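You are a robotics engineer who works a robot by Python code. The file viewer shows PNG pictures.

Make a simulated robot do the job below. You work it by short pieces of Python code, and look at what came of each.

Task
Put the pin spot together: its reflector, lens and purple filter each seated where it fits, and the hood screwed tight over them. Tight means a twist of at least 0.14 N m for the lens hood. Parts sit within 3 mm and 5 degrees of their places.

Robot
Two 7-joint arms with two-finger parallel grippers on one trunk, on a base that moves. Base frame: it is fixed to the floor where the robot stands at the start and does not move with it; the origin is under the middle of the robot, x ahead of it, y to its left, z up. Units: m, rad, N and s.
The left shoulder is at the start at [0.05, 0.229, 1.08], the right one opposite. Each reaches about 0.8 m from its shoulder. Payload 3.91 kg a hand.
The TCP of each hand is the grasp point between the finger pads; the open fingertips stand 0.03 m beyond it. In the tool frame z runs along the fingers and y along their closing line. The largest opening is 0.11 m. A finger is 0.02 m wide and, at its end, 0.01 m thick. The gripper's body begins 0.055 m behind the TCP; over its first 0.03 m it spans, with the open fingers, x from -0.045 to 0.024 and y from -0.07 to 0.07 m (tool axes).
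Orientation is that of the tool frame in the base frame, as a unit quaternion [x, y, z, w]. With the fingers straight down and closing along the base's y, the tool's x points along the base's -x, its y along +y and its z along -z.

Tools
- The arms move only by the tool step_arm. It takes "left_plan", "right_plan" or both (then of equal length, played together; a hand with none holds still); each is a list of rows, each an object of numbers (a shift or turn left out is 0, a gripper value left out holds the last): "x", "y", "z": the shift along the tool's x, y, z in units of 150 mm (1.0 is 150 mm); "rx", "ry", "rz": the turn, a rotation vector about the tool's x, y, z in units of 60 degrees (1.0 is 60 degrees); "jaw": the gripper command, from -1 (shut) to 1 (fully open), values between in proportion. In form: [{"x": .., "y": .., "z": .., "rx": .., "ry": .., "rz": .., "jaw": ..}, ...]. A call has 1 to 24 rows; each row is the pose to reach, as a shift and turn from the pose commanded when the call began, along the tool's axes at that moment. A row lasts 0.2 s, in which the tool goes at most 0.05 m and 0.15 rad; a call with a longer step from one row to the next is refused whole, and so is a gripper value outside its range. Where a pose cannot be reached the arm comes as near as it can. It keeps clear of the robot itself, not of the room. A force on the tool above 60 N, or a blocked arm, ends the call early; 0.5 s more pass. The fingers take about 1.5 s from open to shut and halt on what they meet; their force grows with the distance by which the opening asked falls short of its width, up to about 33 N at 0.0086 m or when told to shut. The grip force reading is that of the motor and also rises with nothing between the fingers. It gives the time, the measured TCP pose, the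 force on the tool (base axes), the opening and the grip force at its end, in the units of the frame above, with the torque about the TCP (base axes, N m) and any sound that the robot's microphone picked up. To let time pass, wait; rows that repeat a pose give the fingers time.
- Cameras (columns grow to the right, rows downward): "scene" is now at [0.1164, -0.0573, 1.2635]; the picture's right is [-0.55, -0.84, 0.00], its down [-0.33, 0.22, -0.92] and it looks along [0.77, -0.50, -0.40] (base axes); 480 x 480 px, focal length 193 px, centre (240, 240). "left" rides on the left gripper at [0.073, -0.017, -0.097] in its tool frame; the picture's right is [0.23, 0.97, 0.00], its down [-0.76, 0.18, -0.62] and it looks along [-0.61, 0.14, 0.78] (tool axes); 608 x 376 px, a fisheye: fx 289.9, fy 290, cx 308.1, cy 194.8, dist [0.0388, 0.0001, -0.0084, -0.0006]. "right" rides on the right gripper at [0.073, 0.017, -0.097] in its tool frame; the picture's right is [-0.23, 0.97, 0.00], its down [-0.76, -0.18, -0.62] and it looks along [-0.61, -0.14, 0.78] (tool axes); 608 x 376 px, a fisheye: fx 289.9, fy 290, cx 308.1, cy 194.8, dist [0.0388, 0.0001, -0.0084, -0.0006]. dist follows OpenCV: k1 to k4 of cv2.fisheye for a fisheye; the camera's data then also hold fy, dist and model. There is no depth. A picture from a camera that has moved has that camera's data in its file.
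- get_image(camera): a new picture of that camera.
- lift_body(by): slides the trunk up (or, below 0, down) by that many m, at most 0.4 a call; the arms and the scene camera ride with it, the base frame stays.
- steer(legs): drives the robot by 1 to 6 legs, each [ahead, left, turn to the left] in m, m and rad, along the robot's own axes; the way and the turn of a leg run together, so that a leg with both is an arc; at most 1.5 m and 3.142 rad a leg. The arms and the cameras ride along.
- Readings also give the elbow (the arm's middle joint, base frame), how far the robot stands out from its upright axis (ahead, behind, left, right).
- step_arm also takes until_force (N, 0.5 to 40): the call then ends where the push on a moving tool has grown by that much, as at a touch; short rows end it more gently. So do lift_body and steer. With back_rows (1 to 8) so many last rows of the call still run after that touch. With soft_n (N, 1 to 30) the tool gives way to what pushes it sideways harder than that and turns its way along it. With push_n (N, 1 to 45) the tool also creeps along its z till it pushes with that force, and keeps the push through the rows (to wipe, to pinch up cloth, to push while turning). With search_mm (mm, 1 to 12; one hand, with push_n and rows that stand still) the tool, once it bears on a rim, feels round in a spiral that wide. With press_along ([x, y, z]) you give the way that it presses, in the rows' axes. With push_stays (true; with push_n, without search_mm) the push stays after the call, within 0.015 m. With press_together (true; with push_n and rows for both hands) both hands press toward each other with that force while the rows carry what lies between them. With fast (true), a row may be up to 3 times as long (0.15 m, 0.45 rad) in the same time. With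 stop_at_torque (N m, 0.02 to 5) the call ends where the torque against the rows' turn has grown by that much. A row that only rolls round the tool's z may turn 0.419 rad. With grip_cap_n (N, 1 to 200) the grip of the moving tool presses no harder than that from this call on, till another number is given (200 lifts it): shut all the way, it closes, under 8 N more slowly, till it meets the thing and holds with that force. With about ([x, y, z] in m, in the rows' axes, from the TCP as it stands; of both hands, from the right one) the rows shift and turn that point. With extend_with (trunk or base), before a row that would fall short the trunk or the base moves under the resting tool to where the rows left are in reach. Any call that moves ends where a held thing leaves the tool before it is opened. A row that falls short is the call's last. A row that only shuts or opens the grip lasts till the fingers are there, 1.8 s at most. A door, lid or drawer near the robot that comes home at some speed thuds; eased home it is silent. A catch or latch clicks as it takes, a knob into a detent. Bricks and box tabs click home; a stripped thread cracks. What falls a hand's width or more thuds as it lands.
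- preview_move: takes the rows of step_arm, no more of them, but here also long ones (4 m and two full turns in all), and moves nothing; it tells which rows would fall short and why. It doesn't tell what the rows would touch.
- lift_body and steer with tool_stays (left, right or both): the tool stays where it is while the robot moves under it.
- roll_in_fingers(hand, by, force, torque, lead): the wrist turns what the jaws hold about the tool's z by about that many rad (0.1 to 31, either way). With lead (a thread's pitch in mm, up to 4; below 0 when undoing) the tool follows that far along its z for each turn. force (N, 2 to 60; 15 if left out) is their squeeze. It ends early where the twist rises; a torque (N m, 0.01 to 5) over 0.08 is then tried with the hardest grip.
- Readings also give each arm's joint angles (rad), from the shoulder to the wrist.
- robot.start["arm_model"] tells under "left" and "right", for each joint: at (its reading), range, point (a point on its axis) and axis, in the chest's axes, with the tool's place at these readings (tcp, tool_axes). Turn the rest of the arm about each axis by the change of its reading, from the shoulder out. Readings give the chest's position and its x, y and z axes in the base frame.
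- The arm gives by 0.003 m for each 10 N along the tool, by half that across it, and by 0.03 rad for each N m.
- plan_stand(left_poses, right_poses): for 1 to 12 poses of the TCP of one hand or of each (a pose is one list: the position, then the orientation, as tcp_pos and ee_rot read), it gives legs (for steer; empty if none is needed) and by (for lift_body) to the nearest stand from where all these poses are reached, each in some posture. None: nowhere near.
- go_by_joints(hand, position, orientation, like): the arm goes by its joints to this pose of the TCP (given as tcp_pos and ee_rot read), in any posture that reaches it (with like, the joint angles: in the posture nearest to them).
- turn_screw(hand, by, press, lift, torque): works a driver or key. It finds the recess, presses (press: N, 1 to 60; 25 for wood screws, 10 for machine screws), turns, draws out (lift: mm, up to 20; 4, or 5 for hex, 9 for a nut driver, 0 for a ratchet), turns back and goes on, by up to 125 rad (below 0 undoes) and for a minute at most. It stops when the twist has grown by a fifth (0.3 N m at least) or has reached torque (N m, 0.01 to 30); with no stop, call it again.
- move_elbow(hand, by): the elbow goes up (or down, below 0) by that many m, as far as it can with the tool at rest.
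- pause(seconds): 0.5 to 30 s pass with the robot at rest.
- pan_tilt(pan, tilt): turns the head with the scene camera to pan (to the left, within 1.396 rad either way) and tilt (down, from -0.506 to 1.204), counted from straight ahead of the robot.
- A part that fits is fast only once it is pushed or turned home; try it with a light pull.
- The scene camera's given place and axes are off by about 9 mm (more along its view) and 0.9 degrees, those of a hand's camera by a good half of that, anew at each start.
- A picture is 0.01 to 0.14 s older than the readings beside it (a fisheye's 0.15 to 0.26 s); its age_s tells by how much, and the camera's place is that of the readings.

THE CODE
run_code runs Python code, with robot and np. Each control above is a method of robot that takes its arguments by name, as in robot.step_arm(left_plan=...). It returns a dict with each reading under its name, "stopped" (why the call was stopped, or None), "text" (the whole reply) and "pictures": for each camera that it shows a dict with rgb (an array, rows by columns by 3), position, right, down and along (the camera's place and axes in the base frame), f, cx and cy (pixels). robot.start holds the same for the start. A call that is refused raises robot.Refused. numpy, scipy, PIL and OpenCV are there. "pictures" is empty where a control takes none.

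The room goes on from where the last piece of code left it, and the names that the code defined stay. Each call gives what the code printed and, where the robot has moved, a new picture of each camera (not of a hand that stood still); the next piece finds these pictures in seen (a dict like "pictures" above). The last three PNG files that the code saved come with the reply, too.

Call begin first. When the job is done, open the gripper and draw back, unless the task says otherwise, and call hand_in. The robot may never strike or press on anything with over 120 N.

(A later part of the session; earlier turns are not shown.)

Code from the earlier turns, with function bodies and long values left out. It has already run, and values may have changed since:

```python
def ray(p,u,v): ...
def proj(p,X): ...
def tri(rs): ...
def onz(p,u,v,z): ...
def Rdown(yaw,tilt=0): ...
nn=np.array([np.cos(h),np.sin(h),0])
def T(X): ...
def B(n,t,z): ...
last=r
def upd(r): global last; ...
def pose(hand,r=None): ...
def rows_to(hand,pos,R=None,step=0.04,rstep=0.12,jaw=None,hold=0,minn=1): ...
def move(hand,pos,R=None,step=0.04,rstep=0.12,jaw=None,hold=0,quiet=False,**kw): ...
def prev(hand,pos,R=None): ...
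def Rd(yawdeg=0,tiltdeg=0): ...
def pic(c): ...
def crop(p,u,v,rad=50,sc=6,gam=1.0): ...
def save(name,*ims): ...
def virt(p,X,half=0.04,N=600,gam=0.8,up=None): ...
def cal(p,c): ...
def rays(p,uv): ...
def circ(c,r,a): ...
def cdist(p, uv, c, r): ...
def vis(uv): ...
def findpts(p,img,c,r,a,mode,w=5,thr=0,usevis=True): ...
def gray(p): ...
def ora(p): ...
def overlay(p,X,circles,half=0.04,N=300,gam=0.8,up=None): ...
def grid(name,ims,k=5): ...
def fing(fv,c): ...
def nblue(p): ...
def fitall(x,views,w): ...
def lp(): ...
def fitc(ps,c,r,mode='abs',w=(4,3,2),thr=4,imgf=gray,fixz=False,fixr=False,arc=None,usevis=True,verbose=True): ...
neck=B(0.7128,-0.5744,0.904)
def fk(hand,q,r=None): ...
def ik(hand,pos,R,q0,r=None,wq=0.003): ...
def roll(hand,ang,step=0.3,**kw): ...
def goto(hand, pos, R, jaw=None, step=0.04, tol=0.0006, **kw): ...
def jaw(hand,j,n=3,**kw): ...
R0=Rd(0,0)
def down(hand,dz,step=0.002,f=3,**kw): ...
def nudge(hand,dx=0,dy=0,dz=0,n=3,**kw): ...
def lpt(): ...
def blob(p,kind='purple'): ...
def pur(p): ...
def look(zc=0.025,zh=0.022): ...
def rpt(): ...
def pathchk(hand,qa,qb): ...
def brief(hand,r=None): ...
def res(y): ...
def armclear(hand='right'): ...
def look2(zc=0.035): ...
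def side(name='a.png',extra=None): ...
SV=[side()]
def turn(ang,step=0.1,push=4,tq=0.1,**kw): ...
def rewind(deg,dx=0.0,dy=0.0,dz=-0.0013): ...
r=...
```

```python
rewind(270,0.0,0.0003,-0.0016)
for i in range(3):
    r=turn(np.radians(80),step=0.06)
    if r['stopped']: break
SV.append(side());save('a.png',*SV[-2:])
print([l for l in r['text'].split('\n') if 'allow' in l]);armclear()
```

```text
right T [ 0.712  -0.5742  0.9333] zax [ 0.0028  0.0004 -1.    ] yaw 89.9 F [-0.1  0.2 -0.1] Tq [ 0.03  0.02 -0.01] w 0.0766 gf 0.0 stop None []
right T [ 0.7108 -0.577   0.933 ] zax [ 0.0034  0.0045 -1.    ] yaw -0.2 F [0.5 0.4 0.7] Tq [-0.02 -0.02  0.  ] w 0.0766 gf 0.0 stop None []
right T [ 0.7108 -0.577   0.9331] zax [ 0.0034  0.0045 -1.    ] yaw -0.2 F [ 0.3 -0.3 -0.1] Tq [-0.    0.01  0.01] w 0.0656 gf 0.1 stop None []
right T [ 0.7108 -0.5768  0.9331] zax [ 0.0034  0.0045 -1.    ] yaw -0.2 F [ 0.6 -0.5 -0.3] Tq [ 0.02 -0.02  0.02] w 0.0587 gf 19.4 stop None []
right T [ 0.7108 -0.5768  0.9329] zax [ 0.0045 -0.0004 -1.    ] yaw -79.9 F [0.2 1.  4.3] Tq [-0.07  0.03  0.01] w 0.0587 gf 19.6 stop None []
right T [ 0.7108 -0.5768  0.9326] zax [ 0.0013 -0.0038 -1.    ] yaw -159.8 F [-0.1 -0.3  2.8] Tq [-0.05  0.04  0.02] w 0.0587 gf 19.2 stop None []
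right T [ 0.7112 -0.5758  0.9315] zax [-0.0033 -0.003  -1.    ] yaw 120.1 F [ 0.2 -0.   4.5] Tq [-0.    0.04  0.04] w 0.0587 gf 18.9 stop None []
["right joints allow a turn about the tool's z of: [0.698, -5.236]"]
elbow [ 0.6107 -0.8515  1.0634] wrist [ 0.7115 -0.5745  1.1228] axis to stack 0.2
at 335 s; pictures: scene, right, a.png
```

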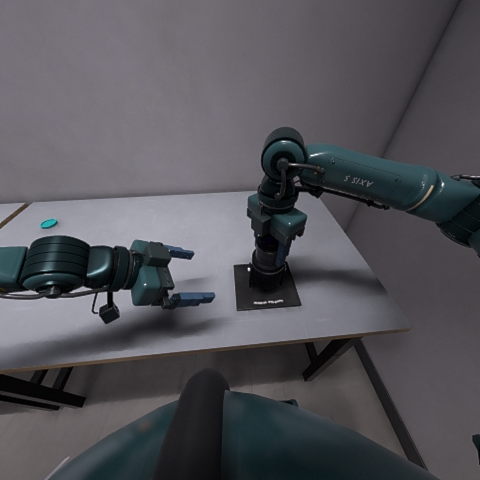

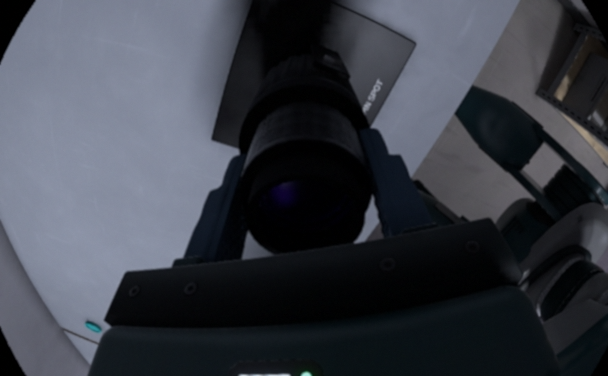

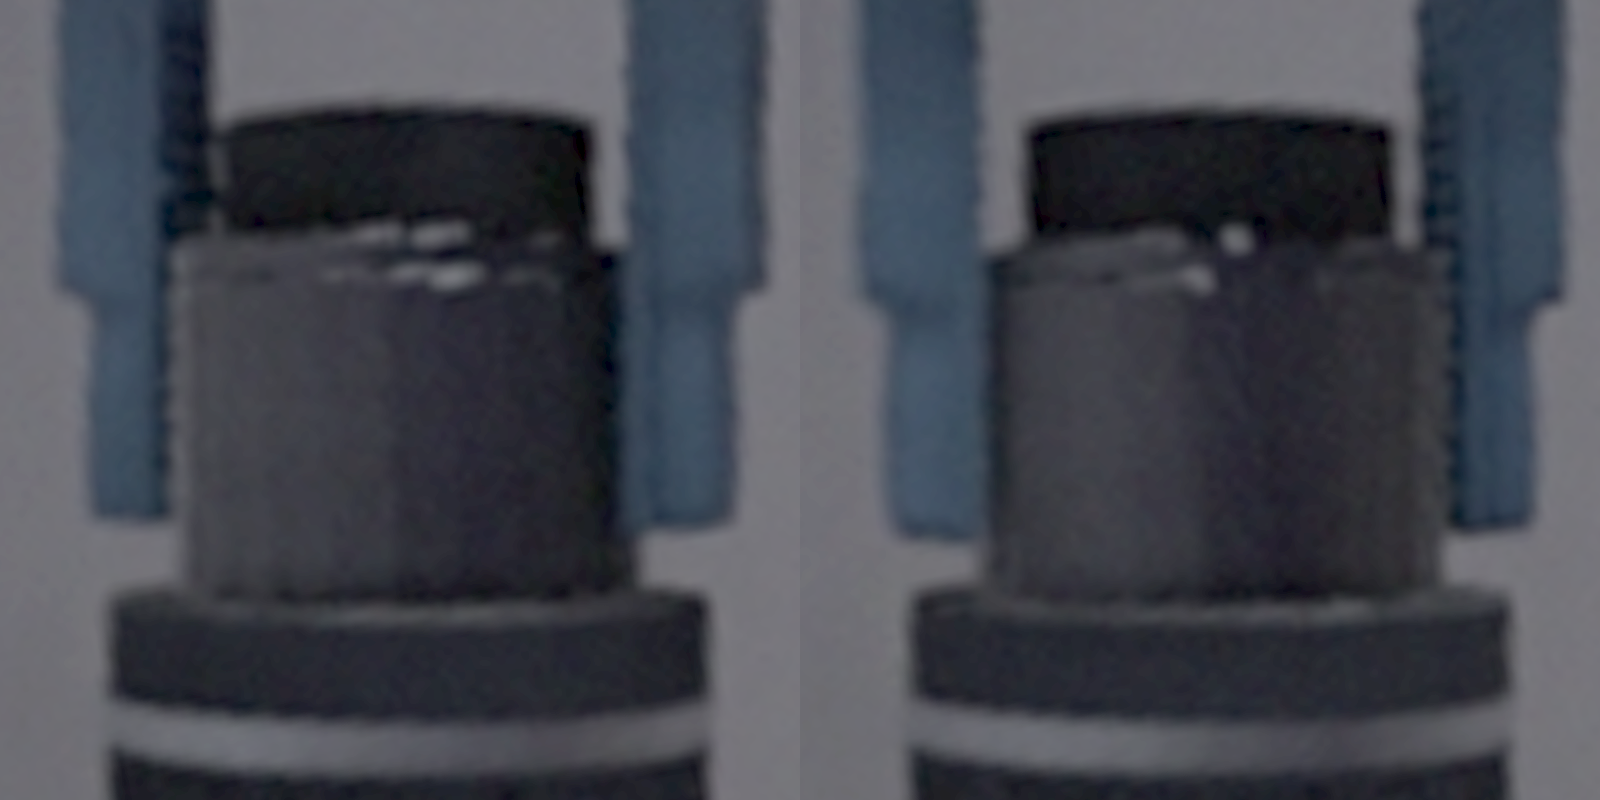

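```python
rewind(240,0.0,0.0,-0.003)
for i in range(3):
    r=turn(np.radians(80),step=0.06)
    if r['stopped']: break
SV.append(side());save('a.png',*SV[-2:])
print([l for l in r['text'].split('\n') if 'allow' in l])
```

```text
right T [ 0.7112 -0.5758  0.9316] zax [-0.0033 -0.003  -1.    ] yaw 120.1 F [-0.5 -0.1 -0.2] Tq [ 0.01 -0.03 -0.02] w 0.0766 gf 0.1 stop None []
right T [ 0.7114 -0.5759  0.9337] zax [ 0.0017  0.0023 -1.    ] yaw -0.2 F [ 0.1  0.4 -0.3] Tq [-0.03 -0.01  0.  ] w 0.0766 gf 0.2 stop None []
right T [ 0.7113 -0.5758  0.9336] zax [ 0.0017  0.0023 -1.    ] yaw -0.2 F [-0.7  0.5 -0.3] Tq [ 0.02 -0.    0.  ] w 0.0659 gf 0.1 stop None []
right T [ 0.7113 -0.5757  0.9336] zax [ 0.0017  0.0023 -1.    ] yaw -0.2 F [ 0.4  0.  -0.3] Tq [0.01 0.03 0.03] w 0.059 gf 19.7 stop None []
right T [ 0.7113 -0.5757  0.9336] zax [ 0.0019  0.0021 -1.    ] yaw -10.2 F [-0.5  0.2  0.4] Tq [-0.02  0.    0.04] w 0.059 gf 19.3 stop stopped in row 4 (right hand): the torque grew by the amount asked; the commanded pose is now the measured one []
["right joints allow a turn about the tool's z of: [4.712, -1.222]"]
at 344 s; pictures: scene, right, a.png
```

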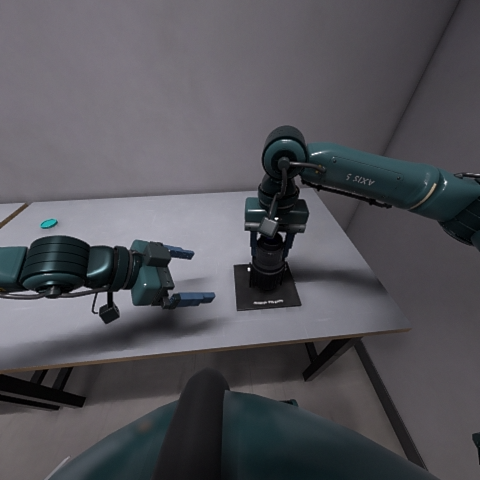

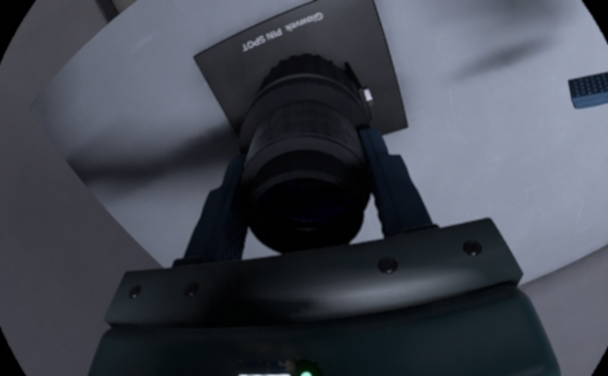

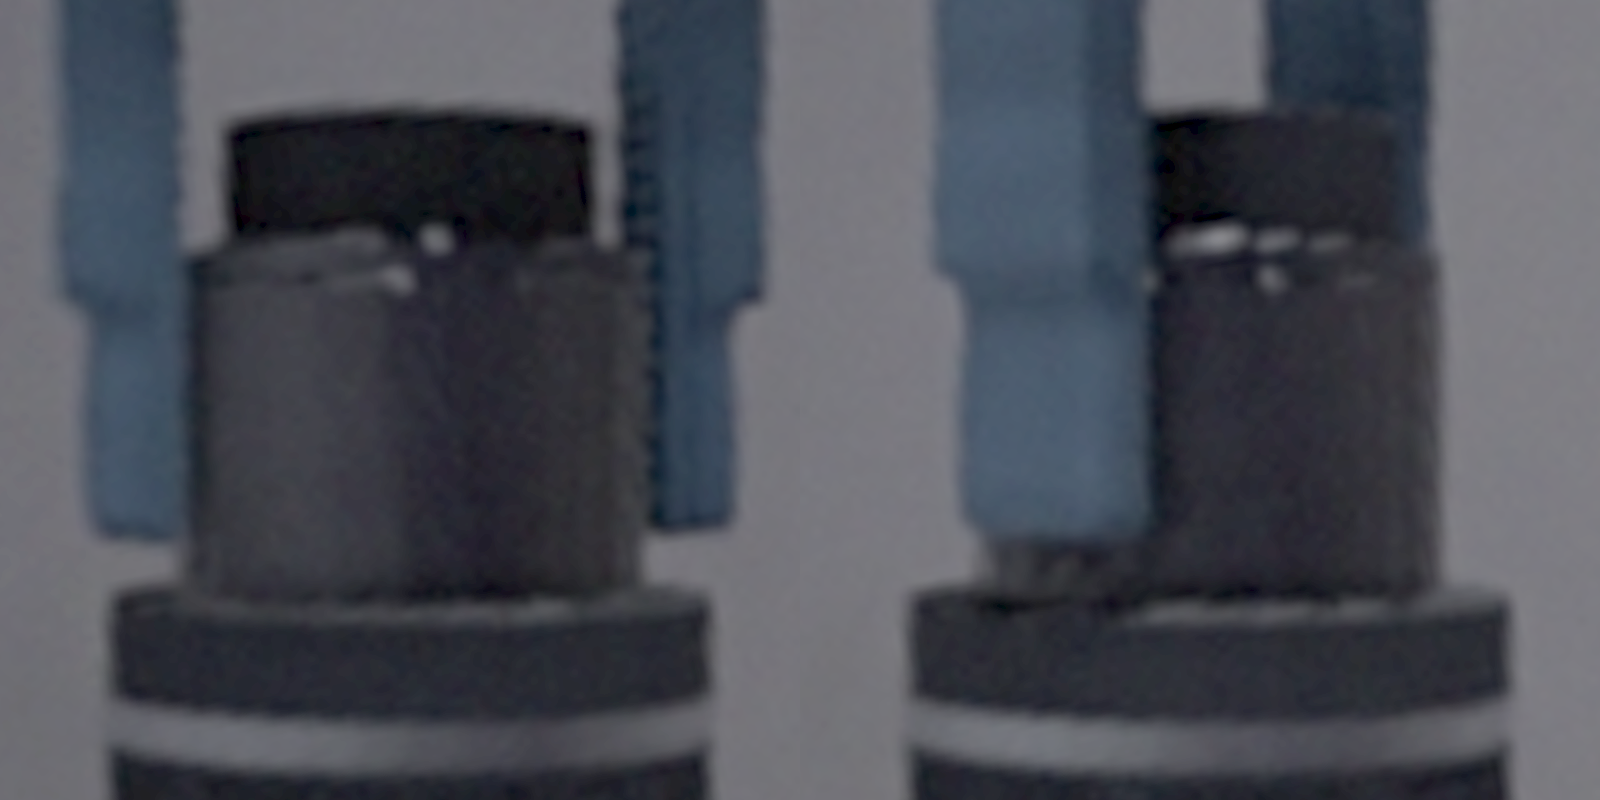

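```python
def tq(n=4):
    v=[]
    for _ in range(n):
        r=upd(robot.pause(seconds=0.5));v.append(r['right_wrist_torque'][2])
    return float(np.mean(v))
jaw('right',-1,grip_cap_n=28)
print('start',tq())
for i in range(14):
    r=upd(robot.step_arm(right_plan=[dict(rz=0.5/60),dict(rz=1.0/60),dict(rz=1.0/60)],stop_at_torque=0.2))
    t0=r['right_wrist_torque'][2];t=tq()
    print(i,t0,round(t,3),end=' ');brief('right',r)
    if t>=0.19 or r['stopped']: break
```

```text
right T [ 0.7113 -0.5757  0.9336] zax [ 0.0019  0.0021 -1.    ] yaw -10.2 F [-0.7  1.2  0.3] Tq [-0.01  0.04  0.01] w 0.0584 gf 25.9 stop None []
start 0.0
0 0.14 0.115 right T [ 0.7113 -0.5757  0.9336] zax [ 0.0019  0.0021 -1.    ] yaw -11.4 F [0.1 0.7 0.2] Tq [ 0.02 -0.02  0.14] w 0.0584 gf 25.3 stop None []
1 0.16 0.135 right T [ 0.7113 -0.5757  0.9336] zax [ 0.0019  0.0021 -1.    ] yaw -12.2 F [0.4 0.7 0.9] Tq [0.04 0.02 0.16] w 0.0584 gf 26.5 stop None []
2 0.17 0.118 right T [ 0.7113 -0.5757  0.9336] zax [ 0.0019  0.0021 -1.    ] yaw -13.3 F [-0.1  0.5  0. ] Tq [-0.01 -0.01  0.17] w 0.0584 gf 25.6 stop None []
3 0.14 0.15 right T [ 0.7113 -0.5757  0.9336] zax [ 0.0019  0.002  -1.    ] yaw -14.2 F [-0.1 -0.4  0.1] Tq [0.02 0.02 0.14] w 0.0584 gf 25.9 stop None []
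4 0.13 0.155 right T [ 0.7113 -0.5757  0.9336] zax [ 0.002  0.002 -1.   ] yaw -15.0 F [-0.   0.4 -0.5] Tq [-0.01  0.03  0.13] w 0.0584 gf 26.3 stop None []
5 0.15 0.165 right T [ 0.7113 -0.5757  0.9336] zax [ 0.002  0.002 -1.   ] yaw -15.8 F [-2.3 -0.3 -0.4] Tq [ 0.04 -0.01  0.15] w 0.0584 gf 25.8 stop None []
6 0.19 0.167 right T [ 0.7113 -0.5757  0.9336] zax [ 0.     0.002 -1.   ] yaw -17.3 F [0.9 0.2 0.3] Tq [ 0.05 -0.02  0.19] w 0.0584 gf 25.8 stop None []
7 0.18 0.162 right T [ 0.7113 -0.5757  0.9336] zax [ 0.002  0.002 -1.   ] yaw -18.0 F [-0.2  0.2 -0.2] Tq [ 0.03 -0.01  0.18] w 0.0584 gf 26.2 stop None []
8 0.21 0.198 right T [ 0.7113 -0.5757  0.9336] zax [ 0.002  0.002 -1.   ] yaw -18.7 F [0.2 0.2 0.3] Tq [-0.01 -0.    0.21] w 0.0584 gf 25.9 stop None []
at 371 s; pictures: scene, right
```

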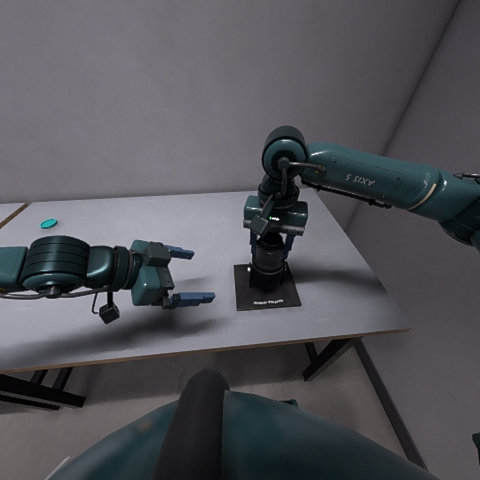

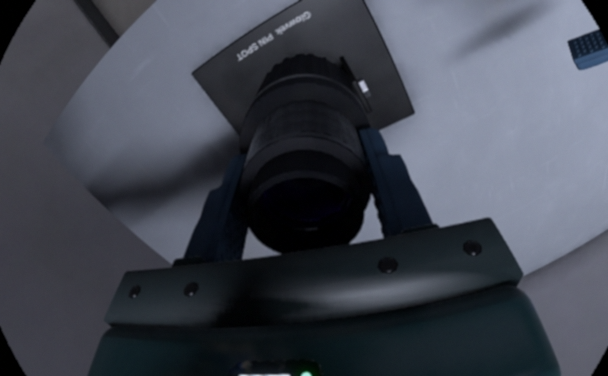

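```python
for i in range(4):
    r=upd(robot.step_arm(right_plan=[dict(rz=0.5/60),dict(rz=1.0/60),dict(rz=1.0/60)],stop_at_torque=0.1))
    t=tq();print(i,round(t,3),end=' ');brief('right',r)
    if t>=0.24 or r['stopped']: break
print('held twist',tq(12))
print(last['text'])
```

```text
0 0.18 right T [ 0.7113 -0.5757  0.9336] zax [ 0.002   0.0019 -1.    ] yaw -20.0 F [ 0.  -0.4  0.6] Tq [-0.03  0.01  0.17] w 0.0584 gf 25.8 stop None []
1 0.195 right T [ 0.7113 -0.5757  0.9336] zax [ 0.002  -0.0001 -1.    ] yaw -20.7 F [-0.8 -0.   0.5] Tq [ 0.   -0.04  0.21] w 0.0584 gf 26.7 stop None []
2 0.2 right T [ 0.7113 -0.5757  0.9336] zax [ 0.002  -0.0001 -1.    ] yaw -22.2 F [0.4 0.1 1. ] Tq [0.02 0.02 0.21] w 0.0584 gf 26.0 stop None []
3 0.245 right T [ 0.7113 -0.5757  0.9336] zax [ 0.002  -0.0001 -1.    ] yaw -22.7 F [-0.1 -0.4  0.1] Tq [0.   0.03 0.22] w 0.0584 gf 26.0 stop None []
held twist 0.2283333333333334
time: 388.0
left_tcp_pos: [0.5182, -0.5834, 0.9151]
left_ee_rot: [0.609, 0.661, -0.295, 0.323]
left_wrist_force: [-0.3, -0.5, 0.2]
left_mean force: [0.16, -0.16, -0.09]
left_wrist_torque: [-0.04, -0.02, 0.01]
left_grip_width: 0.1101
left_grip_force: 0.1
left_joint angles: [1.641, 1.023, -1.874, 2.347, -1.974, 0.485, -2.822]
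left_elbow: [0.5071, -0.1401, 1.0955]
right_tcp_pos: [0.5094, -0.7602, 0.9336]
right_ee_rot: [0.342, 0.94, 0.001, 0.0]
right_wrist_force: [0.6, 0.3, -0.6]
right_mean force: [0.26, -0.47, 0.35]
right_wrist_torque: [-0.01, -0.02, 0.22]
right_grip_width: 0.0584
right_grip_force: 25.1
right_joint angles: [1.466, 0.592, -1.335, 1.897, -1.599, 1.766, -1.452]
right_elbow: [0.3299, -0.9963, 1.0642]
trunk travel left (down, up): [-0.309, 0.194]
robot x, y, heading: [0.1457, -0.5316, -0.307]
stands out: [0.465, 0.295, 0.547, 0.449]
chest position: [0.1437, -0.5323, 1.089]
chest axes: [[0.9543, -0.2989, 0.0], [0.2989, 0.9543, 0.0], [0.0, 0.0, 1.0]]
head pan, tilt: [-0.099, 0.752]
at 388 s; pictures: scene, right
```

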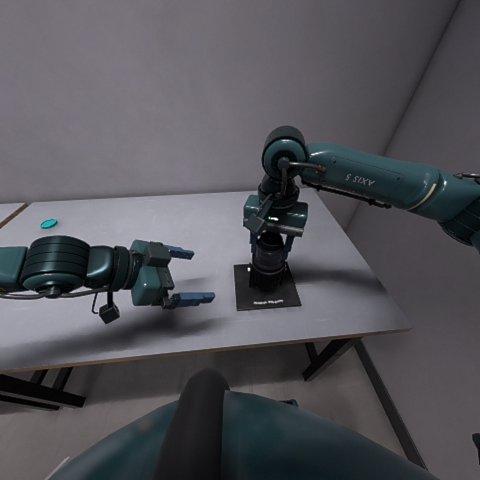

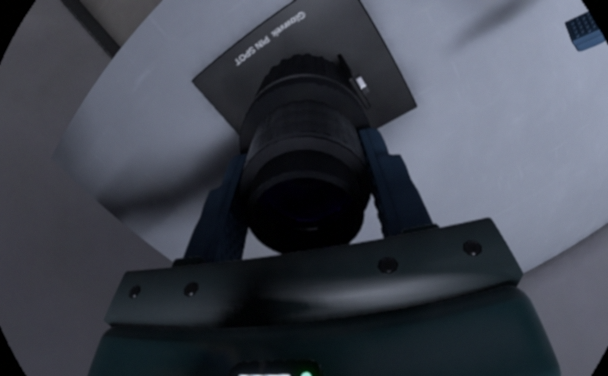

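```python
jaw('right',0.8)
print('zero',tq(6))
tp,R=pose('right')
move('right',tp+[0,0,0.08],R,step=0.015,jaw=1)
move('right',B(0.68,-0.80,1.06),R0)
a=side()
move('left',B(0.68,-0.38,1.0),Rd(-40,30))
move('left',B(0.755,-0.57,1.04),Rd(0,0),hold=3)
p=lp()
save('a.png',a,virt(p,neck+[0,0,0.04],0.05,800,gam=0.6,up=nn)['rgb'])
```

```text
right T [ 0.7113 -0.5757  0.9336] zax [ 0.002  -0.0001 -1.    ] yaw -23.4 F [0.2 0.8 0.9] Tq [-0.02  0.02  0.  ] w 0.0985 gf 0.0 stop None []
zero 0.008333333333333333
right T [ 0.7118 -0.5757  1.0138] zax [ 0.0021  0.0019 -1.    ] yaw -23.3 F [0.2 0.3 0.3] Tq [-0.02  0.02 -0.01] w 0.1095 gf 0.0 stop None []
right T [ 0.6794 -0.8007  1.0591] zax [-0.0006  0.004  -1.    ] yaw 0.3 F [ 1.5 -0.5  0. ] Tq [-0.02  0.03  0.04] w 0.1095 gf 0.0 stop None []
left T [ 0.6801 -0.3807  0.9999] zax [ 0.3813 -0.3191 -0.8676] yaw -39.9 F [-0.5  0.7  0.7] Tq [ 0.01 -0.02 -0.01] w 0.1101 gf 0.0 stop None []
left T [ 0.7539 -0.5695  1.0404] zax [ 0.0006 -0.004  -1.    ] yaw -0.2 F [-0.   0.7 -0.1] Tq [-0.   -0.03  0.01] w 0.1101 gf 0.2 stop None []
at 400 s; pictures: scene, right, left, a.png
```

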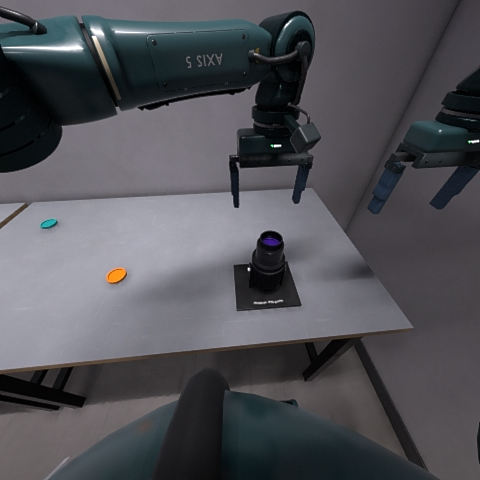

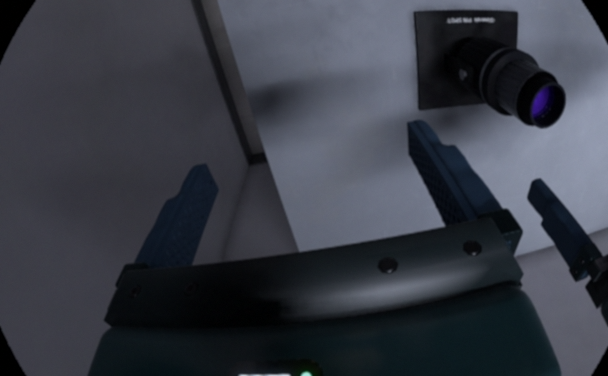

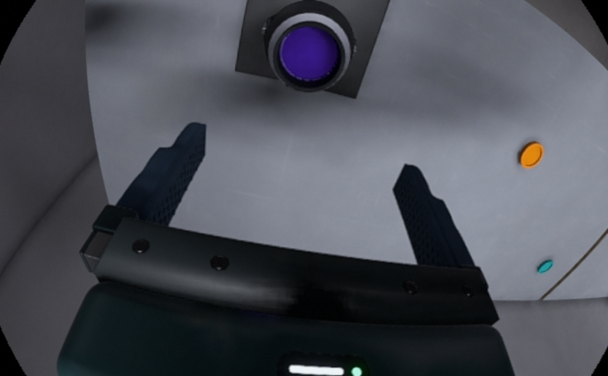

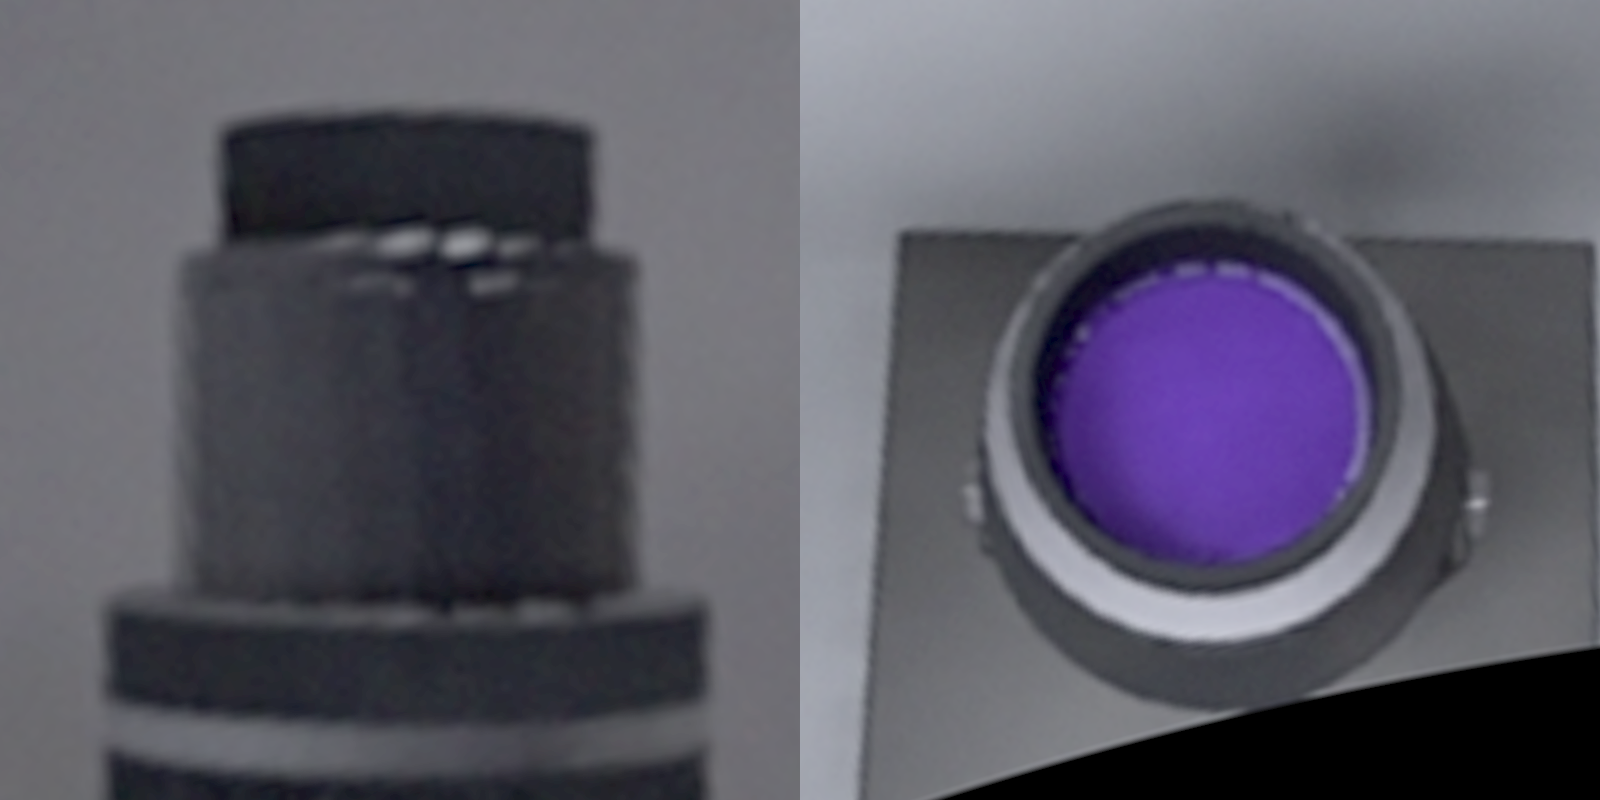

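```python
move('left',B(0.66,-0.25,1.06),R0)
r=upd(robot.pause(seconds=1.0));brief('left');brief('right')
```

```text
left T [ 0.6605 -0.2505  1.0606] zax [ 0.0017  0.0023 -1.    ] yaw -0.2 F [0.4 0.7 0.4] Tq [-0.    0.01 -0.02] w 0.1101 gf 0.0 stop None []
left T [ 0.6609 -0.2509  1.0605] zax [-0.0006  0.004  -1.    ] yaw -0.1 F [ 0.9 -0.3  0.2] Tq [-0.   -0.02 -0.03] w 0.1101 gf 0.0 stop None []
right T [ 0.6798 -0.8007  1.0589] zax [ 0.0017  0.0023 -1.    ] yaw 0.1 F [-0.5 -0.1  0.2] Tq [0.   0.02 0.  ] w 0.1095 gf 0.0 stop None []
at 403 s; pictures: scene, left
```

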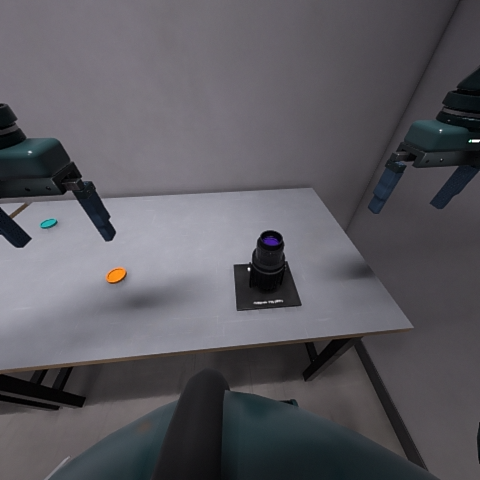

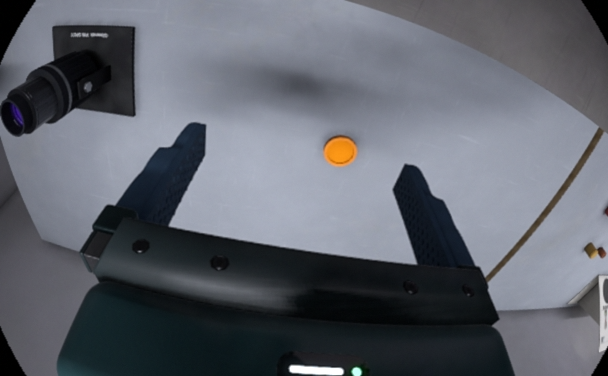

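Request:
hand_in()

```text
Handed in.
```

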